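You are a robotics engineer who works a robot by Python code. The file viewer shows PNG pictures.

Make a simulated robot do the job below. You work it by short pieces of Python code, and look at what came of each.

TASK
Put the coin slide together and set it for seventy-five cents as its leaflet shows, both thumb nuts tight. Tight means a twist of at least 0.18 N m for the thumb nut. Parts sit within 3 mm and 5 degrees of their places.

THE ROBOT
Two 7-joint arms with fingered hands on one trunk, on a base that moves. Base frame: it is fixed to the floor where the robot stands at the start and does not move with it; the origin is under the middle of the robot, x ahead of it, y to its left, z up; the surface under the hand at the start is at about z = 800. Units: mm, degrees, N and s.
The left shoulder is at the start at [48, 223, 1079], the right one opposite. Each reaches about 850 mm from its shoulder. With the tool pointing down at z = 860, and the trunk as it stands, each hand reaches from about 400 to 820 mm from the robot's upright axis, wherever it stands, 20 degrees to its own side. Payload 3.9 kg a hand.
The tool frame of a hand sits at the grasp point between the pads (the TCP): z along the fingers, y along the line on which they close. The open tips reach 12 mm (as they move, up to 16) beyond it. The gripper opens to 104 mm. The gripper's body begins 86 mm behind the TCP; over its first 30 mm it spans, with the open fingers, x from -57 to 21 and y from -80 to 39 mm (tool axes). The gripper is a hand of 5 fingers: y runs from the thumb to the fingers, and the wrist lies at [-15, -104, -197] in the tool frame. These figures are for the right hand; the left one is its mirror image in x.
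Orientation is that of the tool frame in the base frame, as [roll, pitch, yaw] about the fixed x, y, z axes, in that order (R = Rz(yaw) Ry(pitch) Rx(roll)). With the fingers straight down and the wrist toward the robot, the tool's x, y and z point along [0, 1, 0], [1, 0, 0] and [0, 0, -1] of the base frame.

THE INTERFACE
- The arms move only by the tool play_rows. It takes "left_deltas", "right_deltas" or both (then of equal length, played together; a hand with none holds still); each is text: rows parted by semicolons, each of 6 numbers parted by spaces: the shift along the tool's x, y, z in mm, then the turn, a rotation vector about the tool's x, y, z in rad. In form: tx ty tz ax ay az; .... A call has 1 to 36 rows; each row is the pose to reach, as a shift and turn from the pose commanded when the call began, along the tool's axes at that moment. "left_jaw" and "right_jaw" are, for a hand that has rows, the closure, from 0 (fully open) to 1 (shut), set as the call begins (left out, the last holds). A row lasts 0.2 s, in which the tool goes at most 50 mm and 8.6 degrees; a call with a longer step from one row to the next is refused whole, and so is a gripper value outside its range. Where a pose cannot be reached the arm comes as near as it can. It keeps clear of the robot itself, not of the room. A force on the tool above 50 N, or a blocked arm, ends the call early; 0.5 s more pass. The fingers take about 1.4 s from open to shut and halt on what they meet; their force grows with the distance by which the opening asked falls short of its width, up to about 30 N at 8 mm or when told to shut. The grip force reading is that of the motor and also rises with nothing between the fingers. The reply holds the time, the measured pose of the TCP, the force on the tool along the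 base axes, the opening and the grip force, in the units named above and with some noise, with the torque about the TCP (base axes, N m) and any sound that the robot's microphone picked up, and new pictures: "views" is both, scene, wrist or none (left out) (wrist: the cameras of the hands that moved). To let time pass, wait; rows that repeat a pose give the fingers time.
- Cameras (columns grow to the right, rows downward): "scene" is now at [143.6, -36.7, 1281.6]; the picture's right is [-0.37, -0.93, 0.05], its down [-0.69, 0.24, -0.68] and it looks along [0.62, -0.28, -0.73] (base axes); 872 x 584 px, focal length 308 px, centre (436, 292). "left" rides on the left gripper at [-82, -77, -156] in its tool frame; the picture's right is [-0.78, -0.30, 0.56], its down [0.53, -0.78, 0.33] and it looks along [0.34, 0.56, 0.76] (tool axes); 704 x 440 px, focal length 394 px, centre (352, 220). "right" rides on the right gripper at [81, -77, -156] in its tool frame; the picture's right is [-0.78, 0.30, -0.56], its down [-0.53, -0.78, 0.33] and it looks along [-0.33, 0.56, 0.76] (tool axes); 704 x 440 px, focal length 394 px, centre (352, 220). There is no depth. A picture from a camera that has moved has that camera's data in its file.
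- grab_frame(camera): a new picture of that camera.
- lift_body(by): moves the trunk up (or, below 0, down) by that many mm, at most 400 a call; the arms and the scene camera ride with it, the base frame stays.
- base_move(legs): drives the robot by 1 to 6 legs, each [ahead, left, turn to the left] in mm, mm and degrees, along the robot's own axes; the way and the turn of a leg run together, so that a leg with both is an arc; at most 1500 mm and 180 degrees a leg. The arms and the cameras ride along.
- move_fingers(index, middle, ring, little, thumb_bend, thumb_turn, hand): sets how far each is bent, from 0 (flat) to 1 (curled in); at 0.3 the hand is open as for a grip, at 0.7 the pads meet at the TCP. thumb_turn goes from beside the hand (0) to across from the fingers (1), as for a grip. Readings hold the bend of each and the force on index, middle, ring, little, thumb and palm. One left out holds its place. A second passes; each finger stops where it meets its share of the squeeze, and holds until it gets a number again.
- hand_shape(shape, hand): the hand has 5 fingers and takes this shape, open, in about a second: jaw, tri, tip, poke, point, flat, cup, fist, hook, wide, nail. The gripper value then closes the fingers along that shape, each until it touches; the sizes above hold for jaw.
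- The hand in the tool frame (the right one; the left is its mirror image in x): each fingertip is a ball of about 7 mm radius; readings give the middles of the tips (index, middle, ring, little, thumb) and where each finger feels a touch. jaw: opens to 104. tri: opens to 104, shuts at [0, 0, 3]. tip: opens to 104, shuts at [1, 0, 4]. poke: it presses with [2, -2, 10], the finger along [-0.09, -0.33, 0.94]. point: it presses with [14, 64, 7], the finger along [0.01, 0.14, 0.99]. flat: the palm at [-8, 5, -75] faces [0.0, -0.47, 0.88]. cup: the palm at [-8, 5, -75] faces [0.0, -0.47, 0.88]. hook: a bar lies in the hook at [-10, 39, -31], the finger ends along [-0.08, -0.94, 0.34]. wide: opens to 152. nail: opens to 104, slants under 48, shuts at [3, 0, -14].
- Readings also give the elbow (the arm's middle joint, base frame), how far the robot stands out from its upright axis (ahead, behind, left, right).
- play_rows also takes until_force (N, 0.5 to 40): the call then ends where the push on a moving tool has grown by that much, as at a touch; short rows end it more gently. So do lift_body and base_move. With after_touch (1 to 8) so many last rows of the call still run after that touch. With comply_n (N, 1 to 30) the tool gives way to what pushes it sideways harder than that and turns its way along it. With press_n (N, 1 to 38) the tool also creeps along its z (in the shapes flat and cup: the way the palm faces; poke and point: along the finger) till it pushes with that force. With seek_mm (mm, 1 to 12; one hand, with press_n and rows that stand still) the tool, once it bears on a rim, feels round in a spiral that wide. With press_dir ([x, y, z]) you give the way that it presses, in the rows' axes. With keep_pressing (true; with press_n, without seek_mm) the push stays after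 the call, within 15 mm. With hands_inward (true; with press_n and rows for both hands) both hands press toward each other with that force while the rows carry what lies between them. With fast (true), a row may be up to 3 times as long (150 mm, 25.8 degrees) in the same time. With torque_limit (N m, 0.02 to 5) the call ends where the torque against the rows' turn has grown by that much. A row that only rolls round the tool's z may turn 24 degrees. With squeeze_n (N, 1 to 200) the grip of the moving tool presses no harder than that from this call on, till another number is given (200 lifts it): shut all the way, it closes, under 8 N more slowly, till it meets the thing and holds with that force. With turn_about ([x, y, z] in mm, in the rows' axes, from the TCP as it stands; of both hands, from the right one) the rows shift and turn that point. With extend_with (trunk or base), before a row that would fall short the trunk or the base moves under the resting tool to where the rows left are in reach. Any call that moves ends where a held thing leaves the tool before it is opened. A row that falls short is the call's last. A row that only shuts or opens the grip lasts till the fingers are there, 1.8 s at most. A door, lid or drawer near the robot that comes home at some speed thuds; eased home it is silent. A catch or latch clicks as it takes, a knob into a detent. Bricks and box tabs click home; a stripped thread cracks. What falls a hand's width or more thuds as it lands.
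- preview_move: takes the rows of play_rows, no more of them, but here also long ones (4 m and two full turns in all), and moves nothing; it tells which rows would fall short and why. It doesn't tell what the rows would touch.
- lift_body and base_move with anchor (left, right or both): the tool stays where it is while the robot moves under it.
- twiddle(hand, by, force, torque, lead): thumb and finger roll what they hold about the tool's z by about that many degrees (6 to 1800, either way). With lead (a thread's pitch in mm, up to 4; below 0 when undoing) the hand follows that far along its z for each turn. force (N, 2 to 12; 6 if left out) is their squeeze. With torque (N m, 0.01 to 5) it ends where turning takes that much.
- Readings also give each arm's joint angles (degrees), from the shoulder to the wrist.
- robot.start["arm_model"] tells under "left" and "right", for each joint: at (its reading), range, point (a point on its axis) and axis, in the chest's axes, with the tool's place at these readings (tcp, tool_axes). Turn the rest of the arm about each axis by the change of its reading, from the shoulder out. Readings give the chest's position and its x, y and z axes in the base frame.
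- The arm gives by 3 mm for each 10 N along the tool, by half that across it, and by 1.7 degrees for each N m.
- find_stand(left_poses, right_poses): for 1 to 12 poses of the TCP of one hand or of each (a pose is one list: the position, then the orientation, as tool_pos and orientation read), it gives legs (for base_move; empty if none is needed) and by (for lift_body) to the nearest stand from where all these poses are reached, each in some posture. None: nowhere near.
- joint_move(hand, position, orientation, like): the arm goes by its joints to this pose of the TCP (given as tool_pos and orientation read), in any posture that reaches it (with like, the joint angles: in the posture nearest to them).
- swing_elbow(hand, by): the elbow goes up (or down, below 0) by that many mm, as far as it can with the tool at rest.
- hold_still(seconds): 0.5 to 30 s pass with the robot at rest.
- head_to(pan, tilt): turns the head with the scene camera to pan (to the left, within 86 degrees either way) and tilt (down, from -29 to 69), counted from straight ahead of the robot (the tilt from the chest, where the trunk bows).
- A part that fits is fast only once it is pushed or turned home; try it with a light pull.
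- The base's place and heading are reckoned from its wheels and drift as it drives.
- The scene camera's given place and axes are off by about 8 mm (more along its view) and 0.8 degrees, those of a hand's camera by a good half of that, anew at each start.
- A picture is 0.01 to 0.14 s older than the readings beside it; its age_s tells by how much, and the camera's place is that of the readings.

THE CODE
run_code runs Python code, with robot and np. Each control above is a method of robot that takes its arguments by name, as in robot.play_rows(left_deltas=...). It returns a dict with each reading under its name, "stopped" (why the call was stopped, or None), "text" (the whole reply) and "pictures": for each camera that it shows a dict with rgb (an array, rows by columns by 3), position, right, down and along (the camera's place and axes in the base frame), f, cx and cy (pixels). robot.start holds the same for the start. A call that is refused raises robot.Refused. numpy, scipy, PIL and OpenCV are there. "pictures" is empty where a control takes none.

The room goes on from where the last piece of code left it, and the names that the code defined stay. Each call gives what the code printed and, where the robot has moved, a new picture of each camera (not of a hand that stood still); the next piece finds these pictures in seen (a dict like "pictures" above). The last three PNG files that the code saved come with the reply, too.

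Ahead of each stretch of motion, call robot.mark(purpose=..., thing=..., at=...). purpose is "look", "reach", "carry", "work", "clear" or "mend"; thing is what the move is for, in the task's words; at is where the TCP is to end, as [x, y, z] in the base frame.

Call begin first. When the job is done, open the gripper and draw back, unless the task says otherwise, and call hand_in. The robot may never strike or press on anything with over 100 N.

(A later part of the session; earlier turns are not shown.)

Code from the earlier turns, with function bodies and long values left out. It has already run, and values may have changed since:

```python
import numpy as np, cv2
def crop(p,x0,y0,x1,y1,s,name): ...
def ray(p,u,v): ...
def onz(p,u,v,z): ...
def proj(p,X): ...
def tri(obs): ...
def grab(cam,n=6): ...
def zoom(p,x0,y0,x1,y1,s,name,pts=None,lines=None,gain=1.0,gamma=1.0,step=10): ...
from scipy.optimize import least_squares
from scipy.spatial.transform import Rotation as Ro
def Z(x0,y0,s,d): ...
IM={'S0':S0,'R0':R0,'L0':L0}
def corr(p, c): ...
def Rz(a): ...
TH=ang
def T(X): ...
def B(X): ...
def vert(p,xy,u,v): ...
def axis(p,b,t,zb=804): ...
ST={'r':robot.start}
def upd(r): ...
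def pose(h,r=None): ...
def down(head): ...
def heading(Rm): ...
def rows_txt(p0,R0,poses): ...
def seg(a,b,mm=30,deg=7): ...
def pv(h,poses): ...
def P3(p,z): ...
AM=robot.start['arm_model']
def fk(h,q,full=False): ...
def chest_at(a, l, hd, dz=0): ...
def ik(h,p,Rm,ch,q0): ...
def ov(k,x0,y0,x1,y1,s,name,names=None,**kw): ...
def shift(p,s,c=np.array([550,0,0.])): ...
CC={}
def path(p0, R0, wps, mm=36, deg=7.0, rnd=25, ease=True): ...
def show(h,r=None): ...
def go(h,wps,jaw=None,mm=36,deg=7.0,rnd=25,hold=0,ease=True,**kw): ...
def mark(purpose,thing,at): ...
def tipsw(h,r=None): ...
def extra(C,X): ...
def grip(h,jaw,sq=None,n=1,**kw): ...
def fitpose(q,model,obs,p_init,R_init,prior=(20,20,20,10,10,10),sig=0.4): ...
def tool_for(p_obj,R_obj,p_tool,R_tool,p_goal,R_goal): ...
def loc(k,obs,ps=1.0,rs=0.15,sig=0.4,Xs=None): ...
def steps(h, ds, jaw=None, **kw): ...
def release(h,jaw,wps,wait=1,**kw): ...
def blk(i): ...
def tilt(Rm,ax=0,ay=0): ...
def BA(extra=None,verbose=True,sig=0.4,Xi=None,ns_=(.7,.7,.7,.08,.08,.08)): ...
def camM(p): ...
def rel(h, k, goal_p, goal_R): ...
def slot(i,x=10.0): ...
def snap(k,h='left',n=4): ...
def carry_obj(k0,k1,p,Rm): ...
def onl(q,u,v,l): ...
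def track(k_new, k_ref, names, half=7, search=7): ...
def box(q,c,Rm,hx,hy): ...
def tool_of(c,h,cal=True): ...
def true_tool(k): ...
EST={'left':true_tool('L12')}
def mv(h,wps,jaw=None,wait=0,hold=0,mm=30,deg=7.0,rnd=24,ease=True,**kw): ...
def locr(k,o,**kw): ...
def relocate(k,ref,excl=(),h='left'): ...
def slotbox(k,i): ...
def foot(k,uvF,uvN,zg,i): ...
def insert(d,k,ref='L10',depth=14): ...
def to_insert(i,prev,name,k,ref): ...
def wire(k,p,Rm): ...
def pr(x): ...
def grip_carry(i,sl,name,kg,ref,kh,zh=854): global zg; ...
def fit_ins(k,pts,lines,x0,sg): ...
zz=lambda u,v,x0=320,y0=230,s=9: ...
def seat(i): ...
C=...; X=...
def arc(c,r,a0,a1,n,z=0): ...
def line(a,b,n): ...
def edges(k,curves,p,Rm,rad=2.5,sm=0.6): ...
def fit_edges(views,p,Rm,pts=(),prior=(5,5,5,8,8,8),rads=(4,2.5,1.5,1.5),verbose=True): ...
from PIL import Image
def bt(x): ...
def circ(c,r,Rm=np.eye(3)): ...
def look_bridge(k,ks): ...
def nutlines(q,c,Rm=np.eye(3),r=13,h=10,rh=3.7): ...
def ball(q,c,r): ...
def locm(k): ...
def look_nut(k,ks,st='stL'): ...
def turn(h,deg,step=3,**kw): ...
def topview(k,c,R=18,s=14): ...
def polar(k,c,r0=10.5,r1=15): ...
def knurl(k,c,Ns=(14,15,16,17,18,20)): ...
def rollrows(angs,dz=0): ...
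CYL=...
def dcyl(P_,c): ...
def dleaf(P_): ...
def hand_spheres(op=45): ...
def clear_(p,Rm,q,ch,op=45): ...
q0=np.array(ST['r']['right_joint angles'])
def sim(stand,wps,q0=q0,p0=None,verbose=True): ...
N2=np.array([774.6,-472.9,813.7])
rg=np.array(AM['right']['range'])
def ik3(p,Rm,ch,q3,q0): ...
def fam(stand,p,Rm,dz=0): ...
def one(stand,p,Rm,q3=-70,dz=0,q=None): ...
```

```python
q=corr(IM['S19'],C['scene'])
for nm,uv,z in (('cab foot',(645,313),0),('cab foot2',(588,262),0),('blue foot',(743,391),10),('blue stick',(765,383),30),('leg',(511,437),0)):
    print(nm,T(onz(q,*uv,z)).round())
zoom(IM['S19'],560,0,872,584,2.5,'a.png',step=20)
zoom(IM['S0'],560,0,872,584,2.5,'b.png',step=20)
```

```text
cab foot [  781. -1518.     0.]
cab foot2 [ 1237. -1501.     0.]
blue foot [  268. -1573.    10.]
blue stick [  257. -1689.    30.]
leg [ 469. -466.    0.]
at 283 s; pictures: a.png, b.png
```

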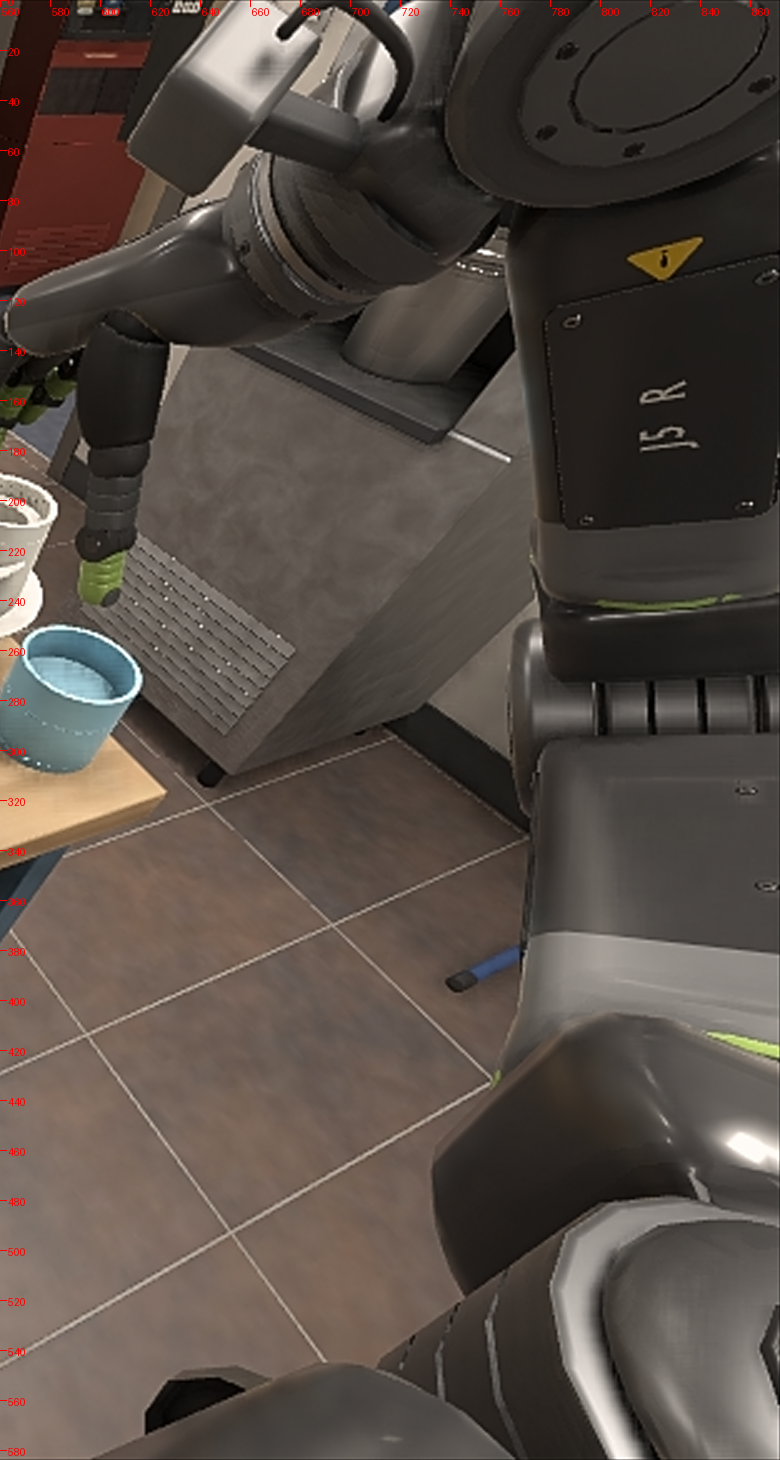

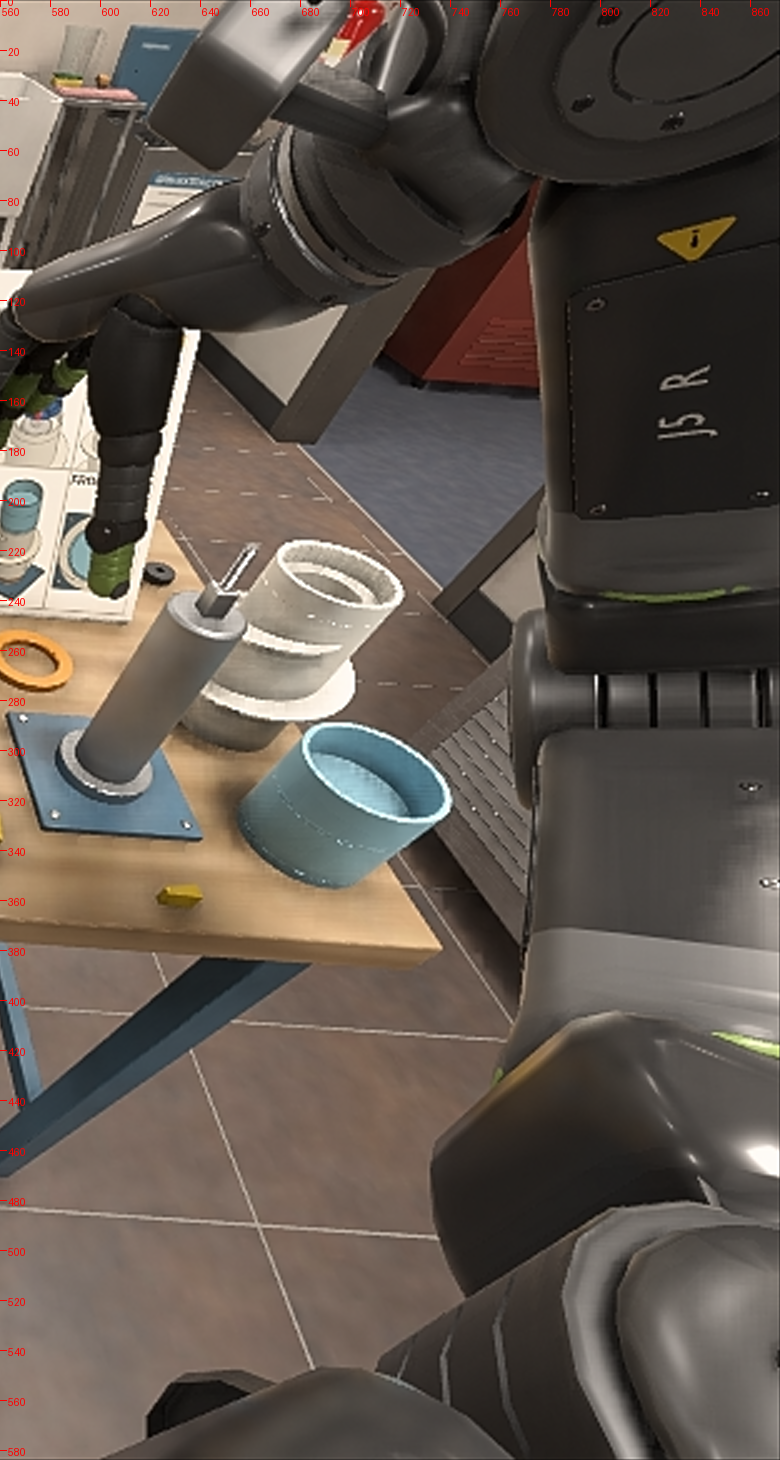

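```python
def flip(q): q=q.copy();q[4]+=180;q[5]*=-1;q[6]+=180;return q
stand=(140,-310,0);ch=chest_at(*stand)
HV=(B([690,-580,1050]),down(TH+70))
qh,e=ik3(*HV,ch,-60,np.array([100,50,-60,80,90,-80,-20.]));print(qh.round(),e)
for t in np.linspace(0,1,11):
    q=q0+(qh-q0)*t;p,Rm=fk('right',q);p=ch[1]@p+ch[0];Rm=ch[1]@Rm
    print(round(t,1),T(p).round(),T(Rm[:,2]).round(2),clear_(p,Rm,q,ch,op=104))
wps=[(B([765,-505,960]),down(TH+88)),(B(N2+[0,0,60]),down(TH+90)),(B(N2),down(TH+90))]
q=sim(stand,wps,q0=qh,p0=HV)
```

```text
[ 99.  48. -60.  73. 108. -93. -40.] 3.911217688639499e-13
0.0 [ 531. -619. 1084.] [-0.  0. -1.] ({'hand': ('auger', 170), 'arm': ('cup', 271)}, array([ 338., -824., 1064.]), array([ 428., -634., 1282.]))
0.1 [ 523. -515. 1113.] [-0.2  0.5 -0.9] ({'hand': ('auger', 143), 'arm': ('cup', 269)}, array([ 347., -819., 1065.]), array([ 455., -640., 1285.]))
0.2 [ 500. -443. 1195.] [-0.4  0.8 -0.5] ({'hand': ('stud', 183), 'arm': ('cup', 267)}, array([ 356., -814., 1067.]), array([ 482., -646., 1286.]))
0.3 [ 501. -430. 1309.] [-0.5  0.9  0.1] ({'hand': ('stud', 259), 'arm': ('cup', 265)}, array([ 365., -809., 1070.]), array([ 508., -652., 1285.]))
0.4 [ 552. -474. 1410.] [-0.3  0.6  0.7] ({'hand': ('stud', 318), 'arm': ('cup', 262)}, array([ 373., -804., 1072.]), array([ 535., -657., 1283.]))
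0.5 [ 648. -550. 1452.] [0.1 0.2 1. ] ({'hand': ('auger', 316), 'arm': ('cup', 260)}, array([ 382., -798., 1076.]), array([ 560., -661., 1279.]))
0.6 [ 754. -620. 1412.] [ 0.6 -0.2  0.8] ({'hand': ('auger', 310), 'arm': ('cup', 257)}, array([ 389., -792., 1079.]), array([ 584., -665., 1274.]))
0.7 [ 827. -655. 1308.] [ 0.9 -0.4  0.3] ({'hand': ('auger', 252), 'arm': ('cup', 255)}, array([ 397., -786., 1083.]), array([ 608., -670., 1268.]))
0.8 [ 837. -647. 1183.] [ 0.9 -0.4 -0.4] ({'hand': ('leaf', 203), 'arm': ('cup', 253)}, array([ 405., -779., 1088.]), array([ 629., -674., 1261.]))
0.9 [ 783. -612. 1087.] [ 0.5 -0.2 -0.8] ({'hand': ('leaf', 157), 'arm': ('cup', 251)}, array([ 412., -773., 1092.]), array([ 650., -678., 1254.]))
1.0 [ 690. -580. 1050.] [ 0.  0. -1.] ({'hand': ('auger', 96), 'arm': ('cup', 249)}, array([ 418., -766., 1097.]), array([ 668., -683., 1247.]))
[ 712. -558. 1023.] 75 e 0.0 [106, 45, -78, 67, 118, -86, -49] {'hand': ('auger', 82), 'arm': ('auger', 242)} [ 428. -752. 1121.]
[ 734. -536.  997.] 81 e 0.0 [104, 39, -79, 60, 118, -86, -57] {'hand': ('auger', 68), 'arm': ('auger', 210)} [ 452. -725. 1114.]
[ 755. -514.  968.] 86 e 0.0 [101, 32, -79, 51, 118, -87, -65] {'hand': ('flight', 60), 'arm': ('auger', 177)} [ 475. -691. 1104.]
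[ 767. -496.  934.] 88 e 0.0 [98, 28, -78, 45, 116, -87, -70] {'hand': ('flight', 54), 'arm': ('auger', 143)} [ 488. -667. 1087.]
[ 772. -482.  895.] 89 e 0.0 [94, 25, -76, 43, 114, -84, -72] {'hand': ('leaf', 35), 'arm': ('auger', 112)} [ 492. -655. 1065.]
[ 774. -474.  855.] 90 e 0.0 [89, 23, -74, 41, 111, -82, -75] {'hand': ('leaf', 24), 'arm': ('auger', 84)} [ 494. -646. 1042.]
[ 775. -473.  814.] 90 e 0.0 [85, 22, -71, 39, 108, -81, -78] {'hand': ('leaf', 20), 'arm': ('auger', 63)} [ 493. -638. 1019.]
at 283 s; pictures: none, as the robot has not moved
```

```python
res=[]
for stand in [(140,-330,0),(140,-450,15),(150,-550,25),(170,-650,35),(220,-780,45),(290,-900,55),(330,-980,65)]:
    for roll in (0,10,20,30):
        best=None
        for hd in range(10,100,10):
            Rm=tilt(down(TH+hd),0,roll)
            for q3 in (-50,-80):
                ch=chest_at(*stand);q,e=ik3(B(N2),Rm,ch,q3,np.array([82,30,-70,70,-110,70,-160.]))
                m=np.minimum(q-rg[:,0],rg[:,1]-q).min()
                if e<1 and m>8 and q[3]>30:
                    c,el,wr=clear_(B(N2),Rm,q,ch);sc=min(c['hand'][1],c['arm'][1]-15)
                    if best is None or sc>best[0]: best=(sc,hd,q.round().astype(int).tolist(),c)
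        print(stand,roll,best)
print(T(tilt(down(TH),0,20)[:,2]))
```

```text
(140, -330, 0) 0 (-8, 30, [84, 36, -80, 80, -111, 54, -164], {'hand': ('auger', -8), 'arm': ('auger', 16)})
(140, -330, 0) 10 (3, 20, [66, 31, -50, 79, -123, 66, -162], {'hand': ('auger', 3), 'arm': ('auger', 25)})
(140, -330, 0) 20 (14, 20, [82, 39, -80, 75, -93, 46, -161], {'hand': ('auger', 14), 'arm': ('flight', 49)})
(140, -330, 0) 30 (21, 10, [63, 36, -50, 78, -108, 55, -153], {'hand': ('cap', 21), 'arm': ('flight', 48)})
(140, -450, 15) 0 (-8, 30, [63, 37, -50, 92, -134, 73, -154], {'hand': ('auger', -8), 'arm': ('auger', 16)})
(140, -450, 15) 10 (4, 40, [82, 46, -80, 85, -100, 50, -164], {'hand': ('auger', 4), 'arm': ('auger', 58)})
(140, -450, 15) 20 (19, 30, [62, 42, -50, 85, -111, 60, -158], {'hand': ('auger', 19), 'arm': ('flight', 64)})
(140, -450, 15) 30 (21, 10, [57, 46, -50, 93, -123, 54, -128], {'hand': ('cap', 21), 'arm': ('flight', 48)})
(150, -550, 25) 0 (-8, 30, [61, 37, -50, 96, -140, 78, -142], {'hand': ('auger', -8), 'arm': ('auger', 16)})
(150, -550, 25) 10 (11, 50, [82, 48, -80, 87, -100, 50, -164], {'hand': ('auger', 11), 'arm': ('flight', 72)})
(150, -550, 25) 20 (24, 40, [62, 44, -50, 87, -110, 60, -158], {'hand': ('cap', 24), 'arm': ('flight', 79)})
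(150, -550, 25) 30 (21, 10, [55, 48, -50, 100, -134, 57, -111], {'hand': ('cap', 21), 'arm': ('flight', 48)})
(170, -650, 35) 0 (-4, 60, [82, 48, -80, 92, -114, 54, -157], {'hand': ('auger', -4), 'arm': ('auger', 60)})
(170, -650, 35) 10 (11, 50, [62, 43, -50, 91, -121, 65, -155], {'hand': ('auger', 11), 'arm': ('flight', 72)})
(170, -650, 35) 20 (24, 40, [60, 46, -50, 92, -119, 60, -143], {'hand': ('cap', 24), 'arm': ('flight', 79)})
(170, -650, 35) 30 (21, 10, [54, 47, -50, 104, -144, 63, -97], {'hand': ('cap', 21), 'arm': ('flight', 48)})
(220, -780, 45) 0 (12, 70, [83, 43, -80, 89, -115, 55, -155], {'hand': ('auger', 12), 'arm': ('auger', 74)})
(220, -780, 45) 10 (21, 60, [63, 38, -50, 88, -124, 67, -154], {'hand': ('leaf', 21), 'arm': ('flight', 85)})
(220, -780, 45) 20 (24, 40, [60, 41, -50, 94, -132, 65, -126], {'hand': ('cap', 24), 'arm': ('flight', 79)})
(220, -780, 45) 30 (21, 10, [55, 39, -50, 103, -155, 74, -86], {'hand': ('cap', 21), 'arm': ('flight', 48)})
(290, -900, 55) 0 (18, 80, [83, 38, -80, 84, -116, 55, -156], {'hand': ('leaf', 18), 'arm': ('flight', 86)})
(290, -900, 55) 10 (21, 60, [64, 32, -50, 87, -135, 71, -141], {'hand': ('leaf', 21), 'arm': ('flight', 85)})
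(290, -900, 55) 20 (24, 40, [60, 34, -50, 92, -144, 71, -114], {'hand': ('cap', 24), 'arm': ('flight', 79)})
(290, -900, 55) 30 (21, 10, [77, 38, -80, 98, -151, 76, -59], {'hand': ('cap', 21), 'arm': ('flight', 48)})
(330, -980, 65) 0 (18, 80, [66, 32, -50, 80, -133, 70, -160], {'hand': ('leaf', 18), 'arm': ('flight', 86)})
(330, -980, 65) 10 (21, 60, [65, 33, -50, 84, -138, 71, -134], {'hand': ('leaf', 21), 'arm': ('flight', 85)})
(330, -980, 65) 20 (24, 40, [61, 34, -50, 89, -147, 73, -108], {'hand': ('cap', 24), 'arm': ('flight', 79)})
(330, -980, 65) 30 (21, 10, [78, 37, -80, 93, -152, 79, -55], {'hand': ('cap', 21), 'arm': ('flight', 48)})
[ 0.   0.3 -0.9]
at 283 s; pictures: none, as the robot has not moved
```

```python
EST['left']=pose('left')
wps=[(B([655,294,905]),down(TH-45)),(B([540,390,975]),down(TH-12)),(B([420,460,990]),down(TH+10))]
print(pv('left',wps))
mark('clear','thumb nut',wps[-1][0])
r=mv('left',wps,mm=40,rnd=50)
mark('look','thumb nut',pose('right')[0])
r=upd(robot.head_to(pan=-80,tilt=45))
snap('S20','scene',4)
Image.fromarray(np.clip(IM['S20']['rgb'],0,255).astype(np.uint8)).resize((1744,1168),Image.BICUBIC).save('b.png')
```

```text
every row is in reach
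left fingertips at the last pose, as now bent (base frame): [[597.0, 233.0, 985.0], [602.0, 251.0, 985.0], [572.0, 275.0, 1044.0], [573.0, 285.0, 1051.0], [542.0, 257.0, 986.0]]
t 286.7 stopped None | T [418.  462.7 988.5] head 9.69 rp [-179.6, -0.2] F [-0.4  0.5 -0.5] Tq [0.01, -0.03, 0.01] w 45.2 gf 0.0
   ff [0.0, 0.0, 0.1, 0.0, 0.0, 0.0] bend [0.53, 0.53, 0.95, 0.96, 0.52, 1.0] tips [[-9.3, 28.4, 4.2], [9.1, 29.1, 3.6], [25.4, -7.0, -54.9], [35.5, -7.8, -62.0], [-0.4, -29.5, 2.6]] q [74.2, 105.8, -46.4, 132.7, 85.0, -73.4, 41.8]
    ["left joints allow a turn about the tool's z of: [130.0, -40.0]"]
at 288 s; pictures: scene, left, b.png
```

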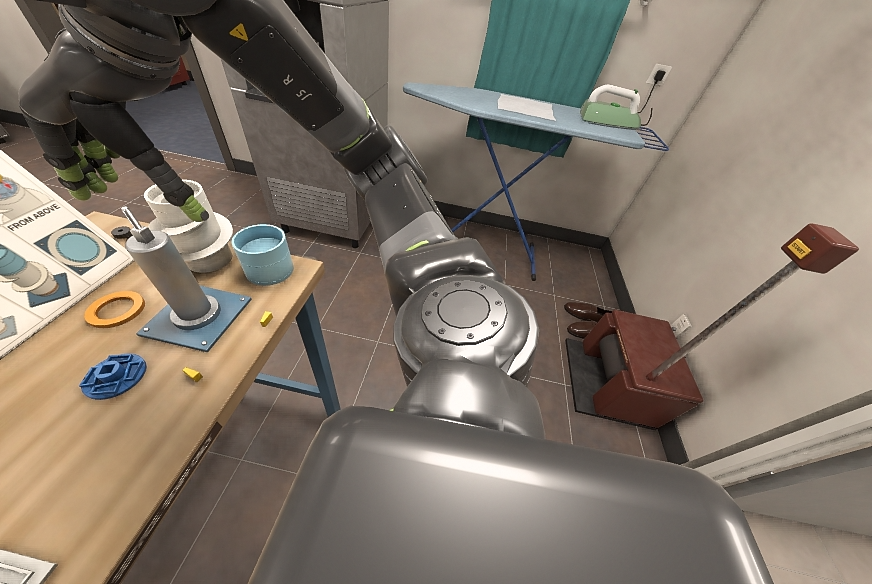

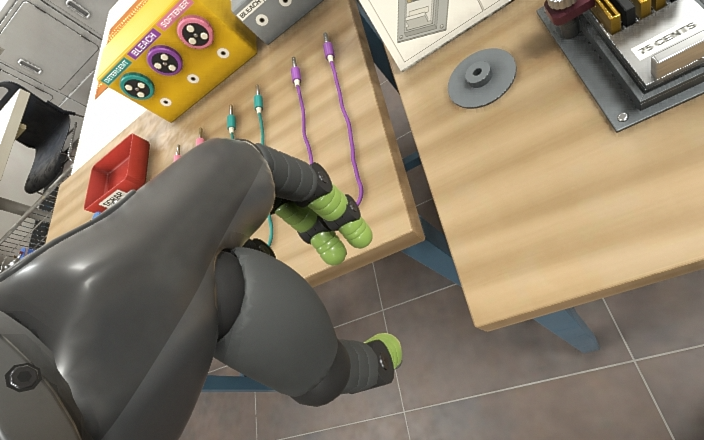

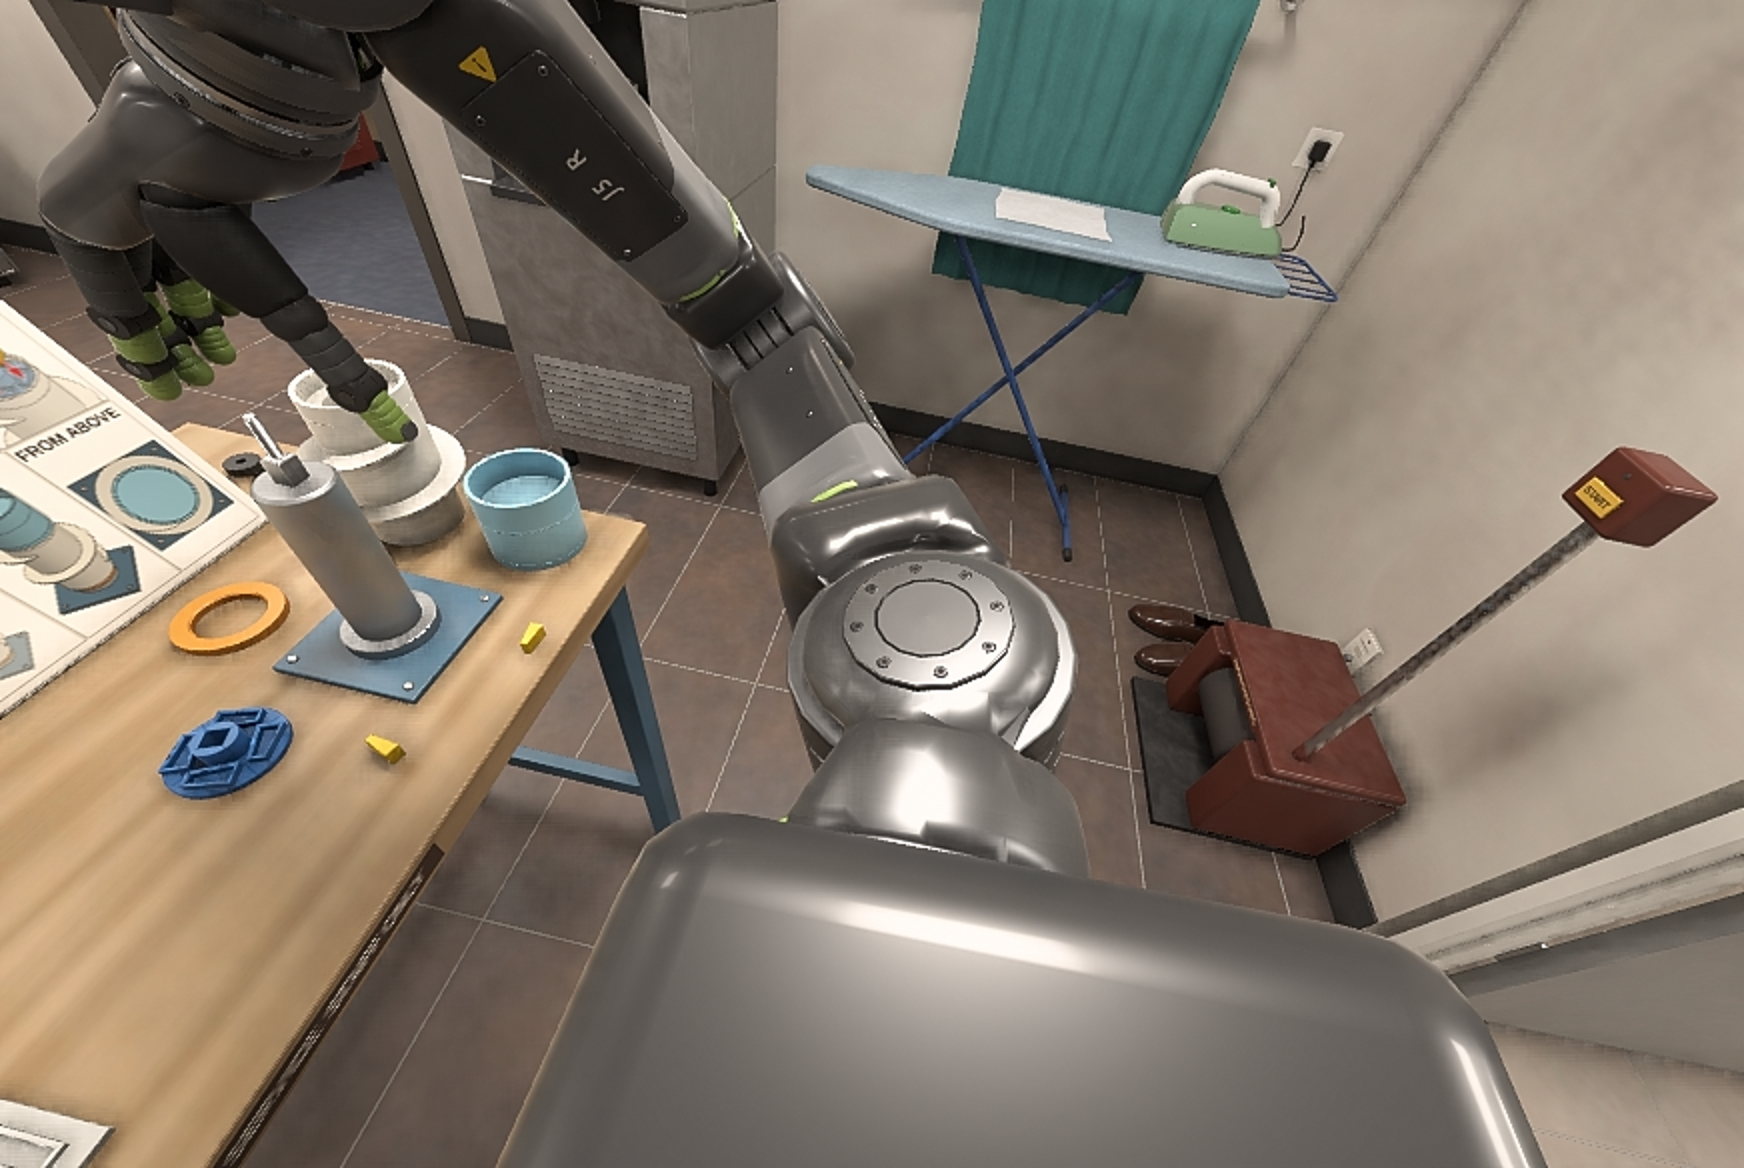

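```python
q=corr(IM['S20'],C['scene'])
for nm,uv,z in (('board foot',(533,279),5),('board foot far',(531,243),5),('mat1',(566,339),3),('mat2',(575,411),3),('shoe',(564,306),20),('polisher',(595,405),0),('polisher back',(657,428),0),('wall corner',(601,249),0),('wall',(672,462),0),('wall2',(470,220),0),('cab foot',(355,247),0),('board tip',(404,88),850),('board near',(640,146),850),('board mid',(500,120),850),('table corner',(323,263),801),('table far corner',(95,212),801)):
    print(nm,T(onz(q,*uv,z)).round())
print(ST['r']['stands out'])
for st in [(290,-900,55),(270,-860,62),(300,-880,60),(280,-850,55),(250,-850,65)]:
    for hd in (78,85):
        print(st,hd,[one(st,B(N2),down(TH+hd),q3=q3)[0] for q3 in (-55,-80)],one(st,B(N2),down(TH+hd))[3:])
```

```text
board foot [ -367. -1571.     5.]
board foot far [ -365. -1963.     5.]
mat1 [ -533. -1141.     3.]
mat2 [-530. -737.    3.]
shoe [ -539. -1373.    20.]
polisher [-631. -792.    0.]
polisher back [-903. -750.    0.]
wall corner [ -902. -2089.     0.]
wall [-923. -613.    0.]
wall2 [  102. -2101.     0.]
cab foot [  787. -1506.     0.]
board tip [  587. -1803.   850.]
board near [ -558. -1630.   850.]
board mid [   84. -1600.   850.]
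table corner [ 429. -510.  801.]
table far corner [ 977. -509.  801.]
[465.0, 414.0, 615.0, 593.0]
(290, -900, 55) 78 [[68, 33, -55, 84, -128, 68, -162], [83, 38, -80, 84, -117, 56, -153]] ({'hand': ('leaf', 18), 'arm': ('flight', 84)}, array([ 796., -879.,  989.]))
(290, -900, 55) 85 [[68, 33, -55, 82, -123, 66, -171], [83, 38, -80, 82, -111, 54, -164]] ({'hand': ('leaf', 19), 'arm': ('flight', 91)}, array([ 797., -880.,  991.]))
(270, -860, 62) 78 [[64, 52, -55, 97, -123, 64, -157], [81, 57, -80, 97, -117, 54, -150]] ({'hand': ('leaf', 18), 'arm': ('flight', 84)}, array([ 806., -879., 1006.]))
(270, -860, 62) 85 [[64, 53, -55, 95, -117, 62, -167], [81, 57, -80, 95, -110, 52, -161]] ({'hand': ('leaf', 19), 'arm': ('flight', 91)}, array([ 807., -880., 1008.]))
(300, -880, 60) 78 [[65, 44, -55, 96, -128, 68, -155], [82, 49, -80, 96, -120, 57, -146]] ({'hand': ('leaf', 18), 'arm': ('flight', 84)}, array([ 825., -875.,  995.]))
(300, -880, 60) 85 [[65, 45, -55, 94, -122, 66, -164], [82, 49, -80, 94, -114, 54, -157]] ({'hand': ('leaf', 19), 'arm': ('flight', 91)}, array([ 826., -878.,  997.]))
(280, -850, 55) 78 [[65, 42, -55, 94, -126, 68, -160], [82, 47, -80, 94, -117, 56, -152]] ({'hand': ('leaf', 18), 'arm': ('flight', 84)}, array([ 801., -879.,  993.]))
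(280, -850, 55) 85 [[66, 42, -55, 92, -120, 66, -169], [82, 47, -80, 92, -111, 53, -163]] ({'hand': ('leaf', 19), 'arm': ('flight', 91)}, array([ 802., -880.,  995.]))
(250, -850, 65) 78 [[62, 60, -55, 98, -119, 61, -158], [81, 64, -80, 98, -114, 52, -153]] ({'hand': ('leaf', 18), 'arm': ('flight', 84)}, array([ 794., -880., 1017.]))
(250, -850, 65) 85 [[63, 60, -55, 96, -113, 59, -169], [81, 64, -80, 96, -107, 50, -164]] ({'hand': ('leaf', 19), 'arm': ('flight', 91)}, array([ 794., -881., 1018.]))
at 288 s; pictures: none, as the robot has not moved
```

```python
print(ST['r']['robot x, y, heading'])
mark('reach','thumb nut',B([753,-695,1088]))
r=upd(robot.head_to(pan=-15,tilt=42))
r=upd(robot.base_move(legs=[[2,-620,0],[36,-400,60]]));show('right')
xy=r['robot x, y, heading'];print(T([xy[0],xy[1],0]).round(),xy[2]-TH)
snap('S21','scene',6);snap('R4','right',6)
Image.fromarray(np.clip(IM['S21']['rgb'],0,255).astype(np.uint8)).resize((1744,1168),Image.BICUBIC).save('b.png')
Image.fromarray(np.clip(IM['R4']['rgb'],0,255).astype(np.uint8)).resize((1408,880),Image.BICUBIC).save('a.png')
```

```text
[85.0, 20.9, -24.7]
t 296.4 stopped None | T [ 752.2 -680.7 1088.3] head 59.99 rp [-180.0, 0.1] F [0.5 0.  0.4] Tq [0.02, 0.04, 0.01] w 103.7 gf 0.0
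   ff [0.0, 0.0, 0.0, 0.0, 0.1, 0.0] bend [0.3, 0.3, 0.3, 0.3, 0.3, 0.97] tips [[6.4, 57.2, 3.5], [-11.2, 58.9, 4.2], [-28.1, 59.5, 0.0], [-43.7, 57.1, -19.1], [0.1, -59.7, 1.8]] q [84.9, 64.2, -26.6, 124.5, -97.4, 114.5, -132.5]
[ 293. -868.    0.] 60.28713058571276
at 296 s; pictures: scene, right, left, b.png, a.png
```

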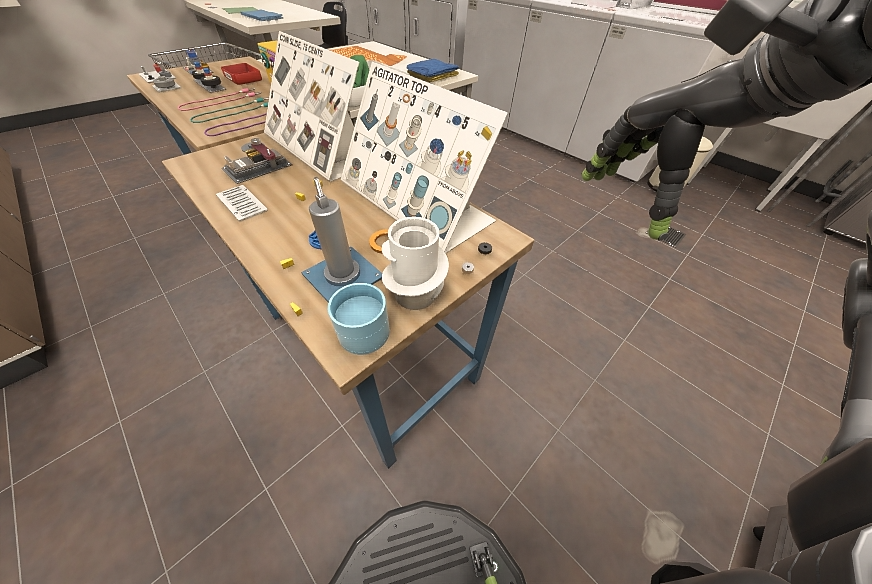

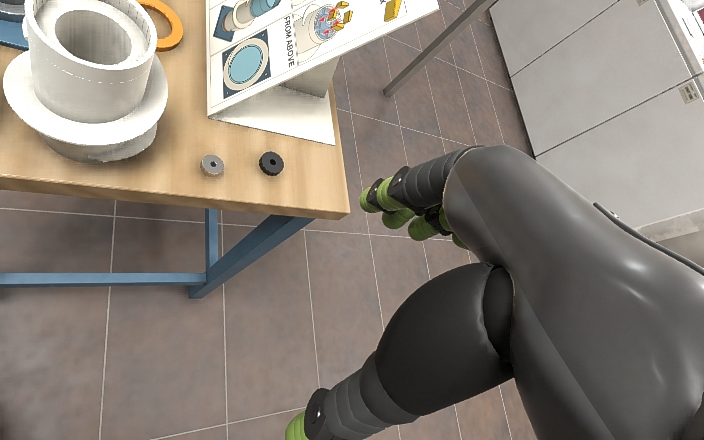

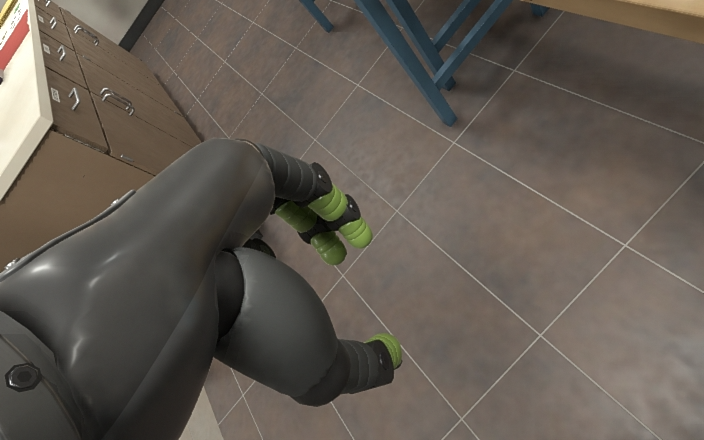

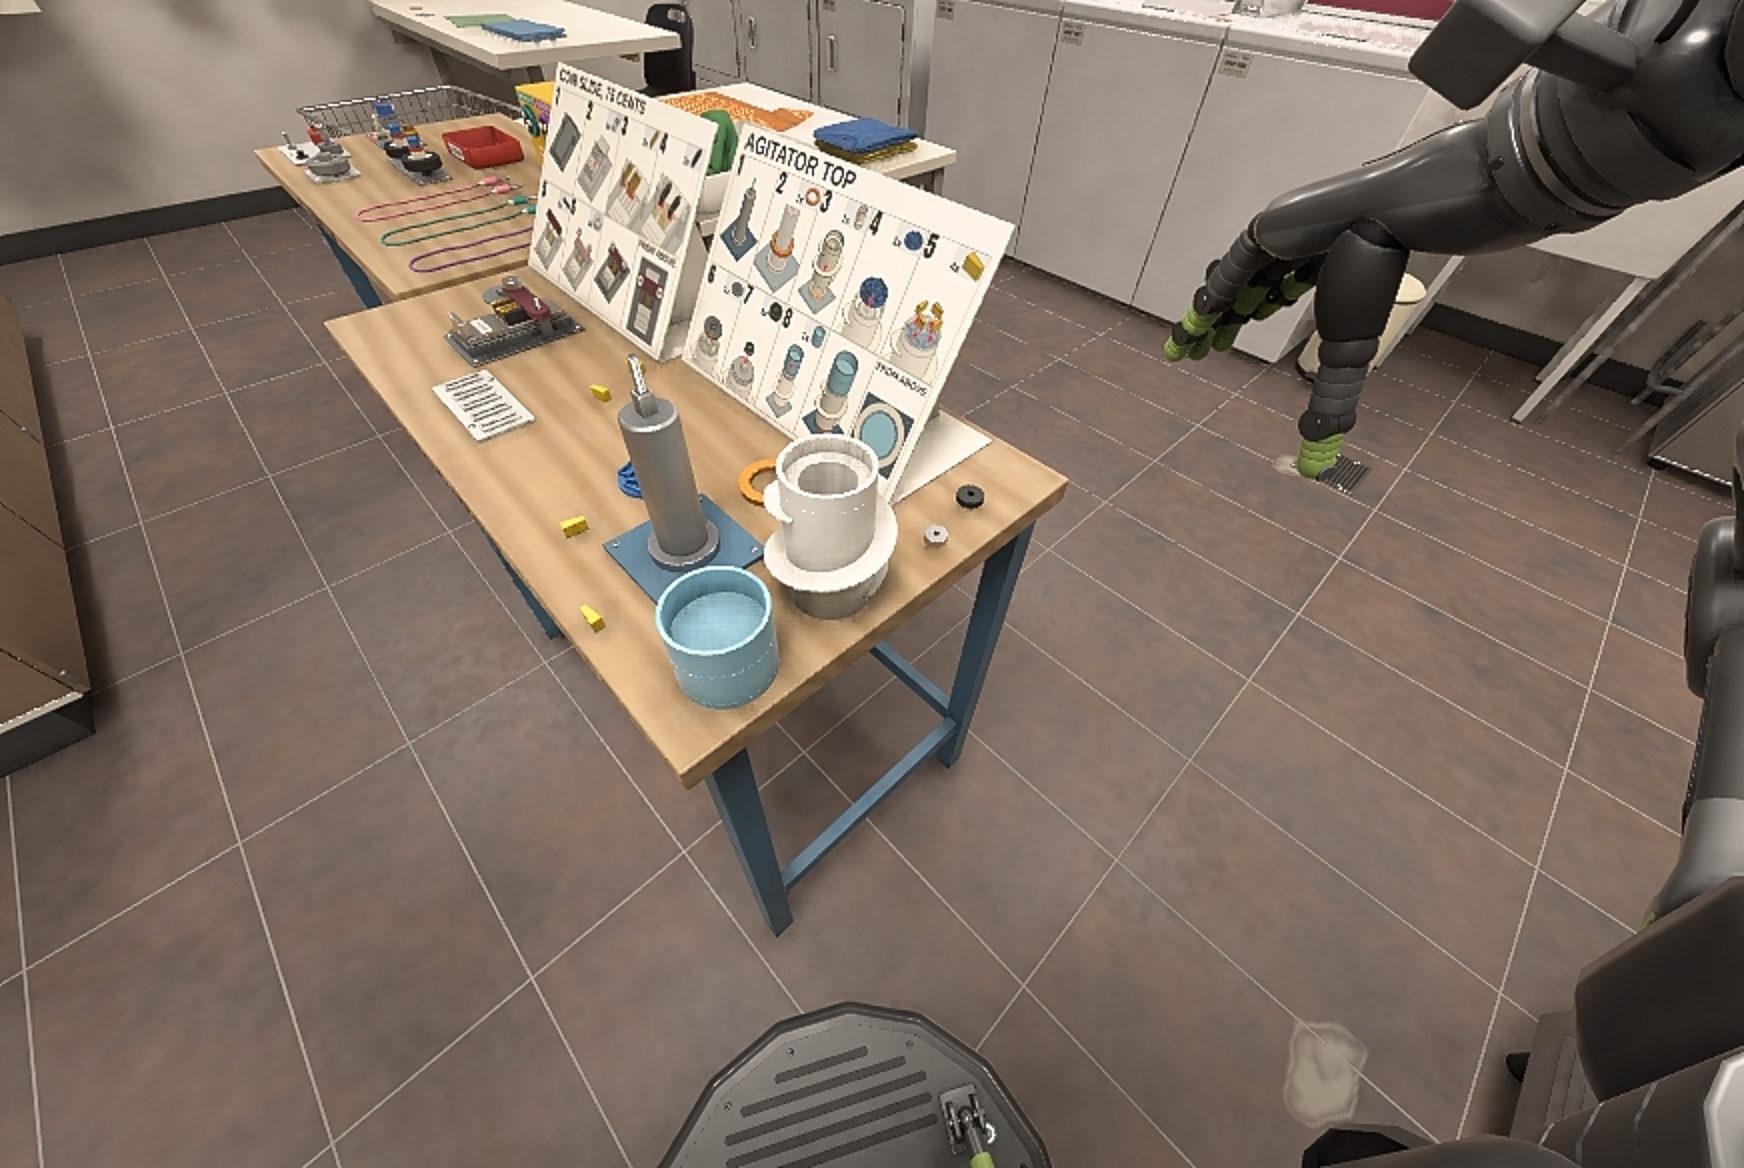

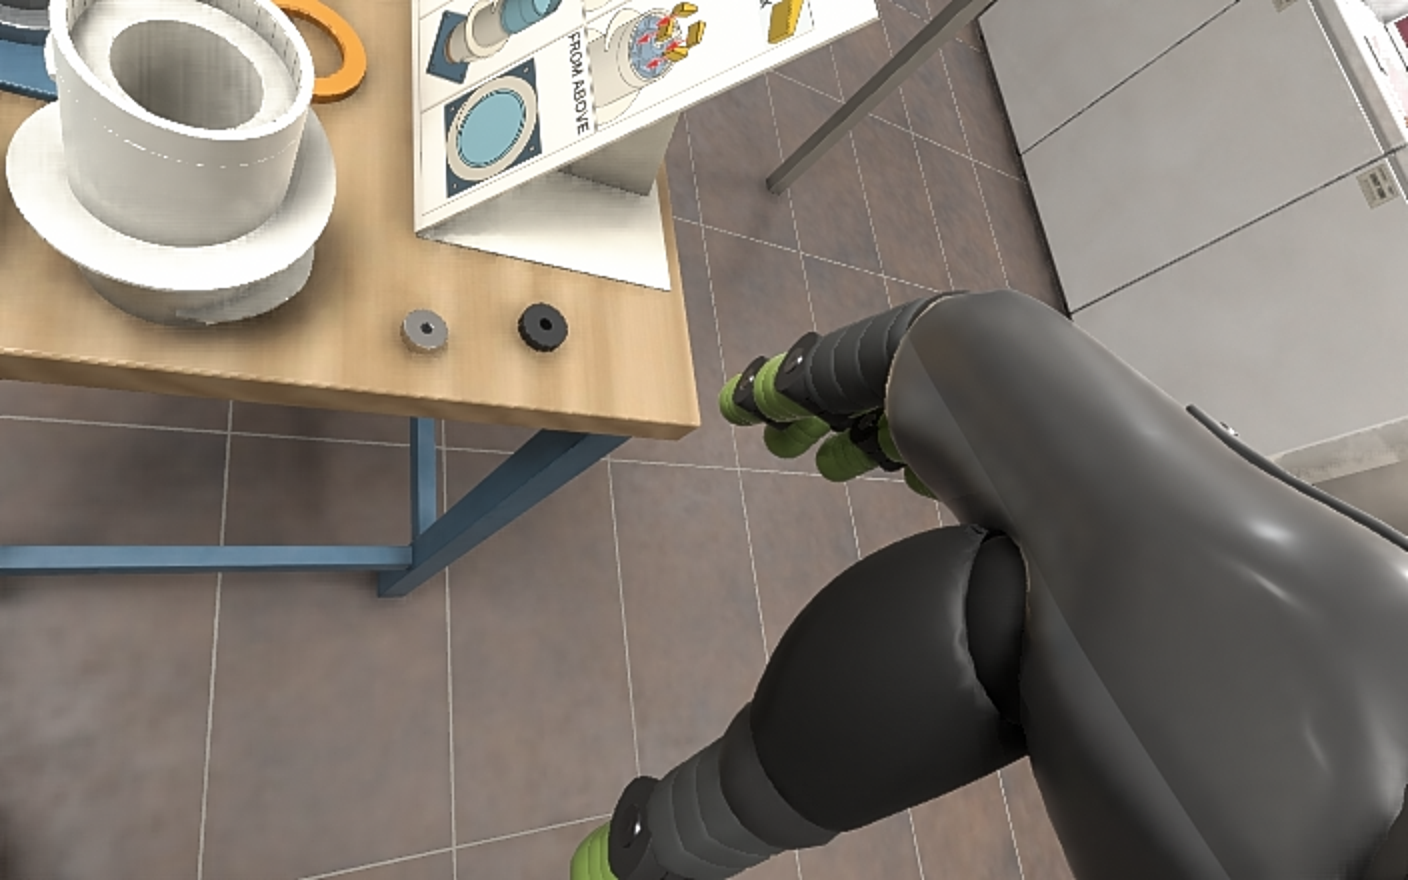

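```python
CC['S21']=corr(IM['S21'],C['scene']);CC['R4']=corr(IM['R4'],C['right'])
zoom(IM['S21'],375,200,545,320,8,'b.png')
zoom(IM['R4'],190,100,360,225,8,'a.png')
```

```text
at 296 s; pictures: b.png, a.png
```

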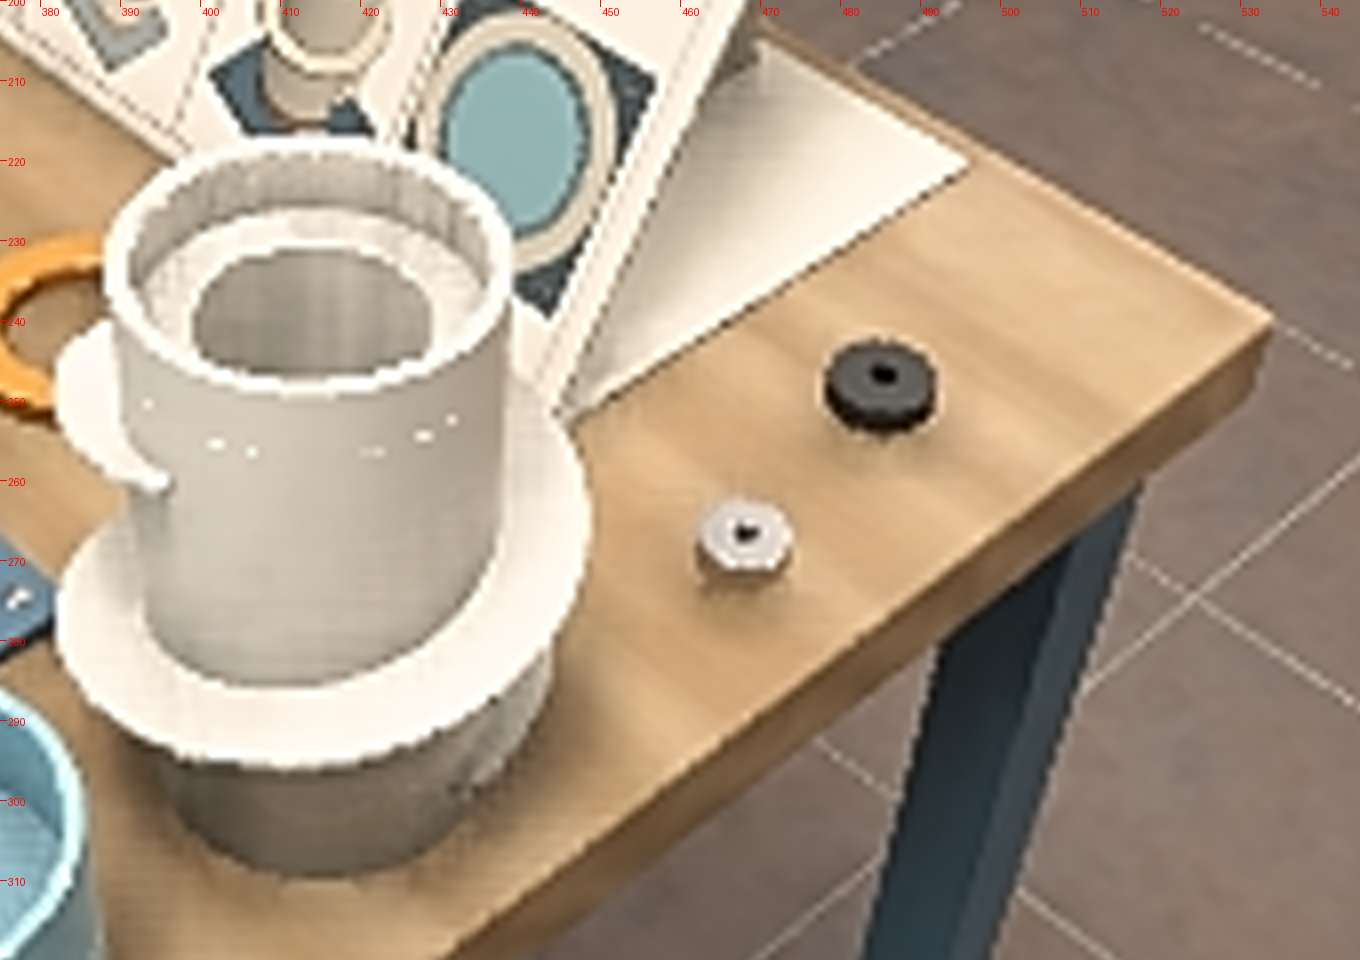

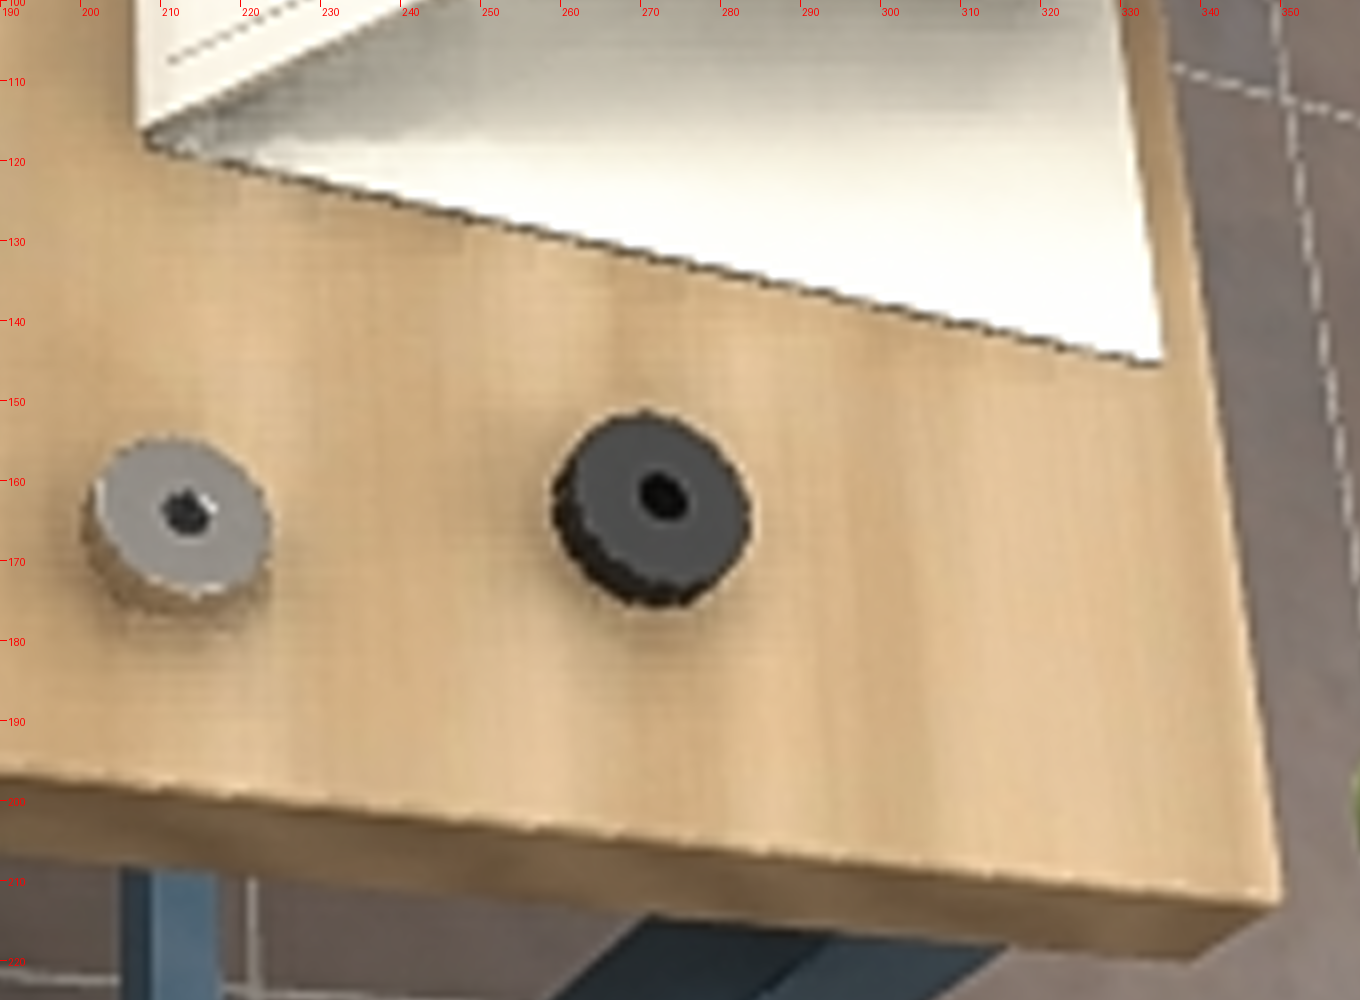

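```python
S,R4=CC['S21'],CC['R4']
pairs={'nut2':((468.1,266.5),(213.2,163.9)),'cap':((485.3,246.6),(272.8,161.9)),'lfoot':((495.8,220.0),(335.2,145.3)),'tcorn':((533.8,239.8),(350.2,212.3)),'ltop':((507.5,113),(439,9)),'augin':((414,240.5),(93.5,36.5))}
for n,(a,b) in pairs.items():
    P_,e=tri([(S,*a),(R4,*b)]);print(n,T(P_).round(1),e)
for n,z in (('nut2',814.9),('tcorn',801),('lfoot',803)):
    print(n,T(onz(S,*pairs[n][0],z)).round(1),T(onz(R4,*pairs[n][1],z)).round(1))
print('leaf bottom',T(onz(R4,207.5,117,804)).round(1))
print('table near corner',T(onz(S,341,388.5,801)).round(1))
for n in ['hNL','hFR','hNR','pNR','pFR','stR']: print(n,proj(S,X[n]).round(1))
ac=B([644,-440,958])
ls=lambda q:[proj(q,circ(ac,45)),proj(q,circ(ac-[0,0,157],45)),proj(q,circ(ac-[0,0,85],62))]
zoom(IM['S21'],375,200,545,320,6,'b.png',lines=ls(S))
zoom(IM['R4'],0,0,260,200,4,'a.png',lines=ls(R4))
```

```text
nut2 [ 773.4 -468.9  812.6] [array([0., 0.]), array([ 0., -0.])]
cap [ 850.6 -453.1  813.8] [array([0., 0.]), array([ 0. , -0.1])]
lfoot [ 963.5 -397.6  801.9] [array([0.2, 0.2]), array([ 0.1, -0.5])]
tcorn [ 978.4 -506.1  795.5] [array([0., 0.]), array([-0. , -0.1])]
ltop [ 922.8 -397.3 1064.5] [array([0. , 0.2]), array([ 0.2, -0.4])]
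augin [ 645.4 -440.8  939.1] [array([-0. , -0.1]), array([-0. ,  0.2])]
nut2 [ 771.4 -470.3  814.9] [ 772.7 -470.2  814.9]
tcorn [ 971.6 -508.7  801. ] [ 974.3 -508.6  801. ]
lfoot [ 962.6 -397.4  803. ] [ 962.5 -399.3  803. ]
leaf bottom [ 770.2 -398.5  804. ]
table near corner [ 424.6 -509.4  801. ]
hNL [215.6 196.2]
hFR [267.7 210.6]
hNR [239.2 222. ]
pNR [236.2 185.4]
pFR [292.2 166. ]
stR [267.2 151.4]
at 296 s; pictures: b.png, a.png
```

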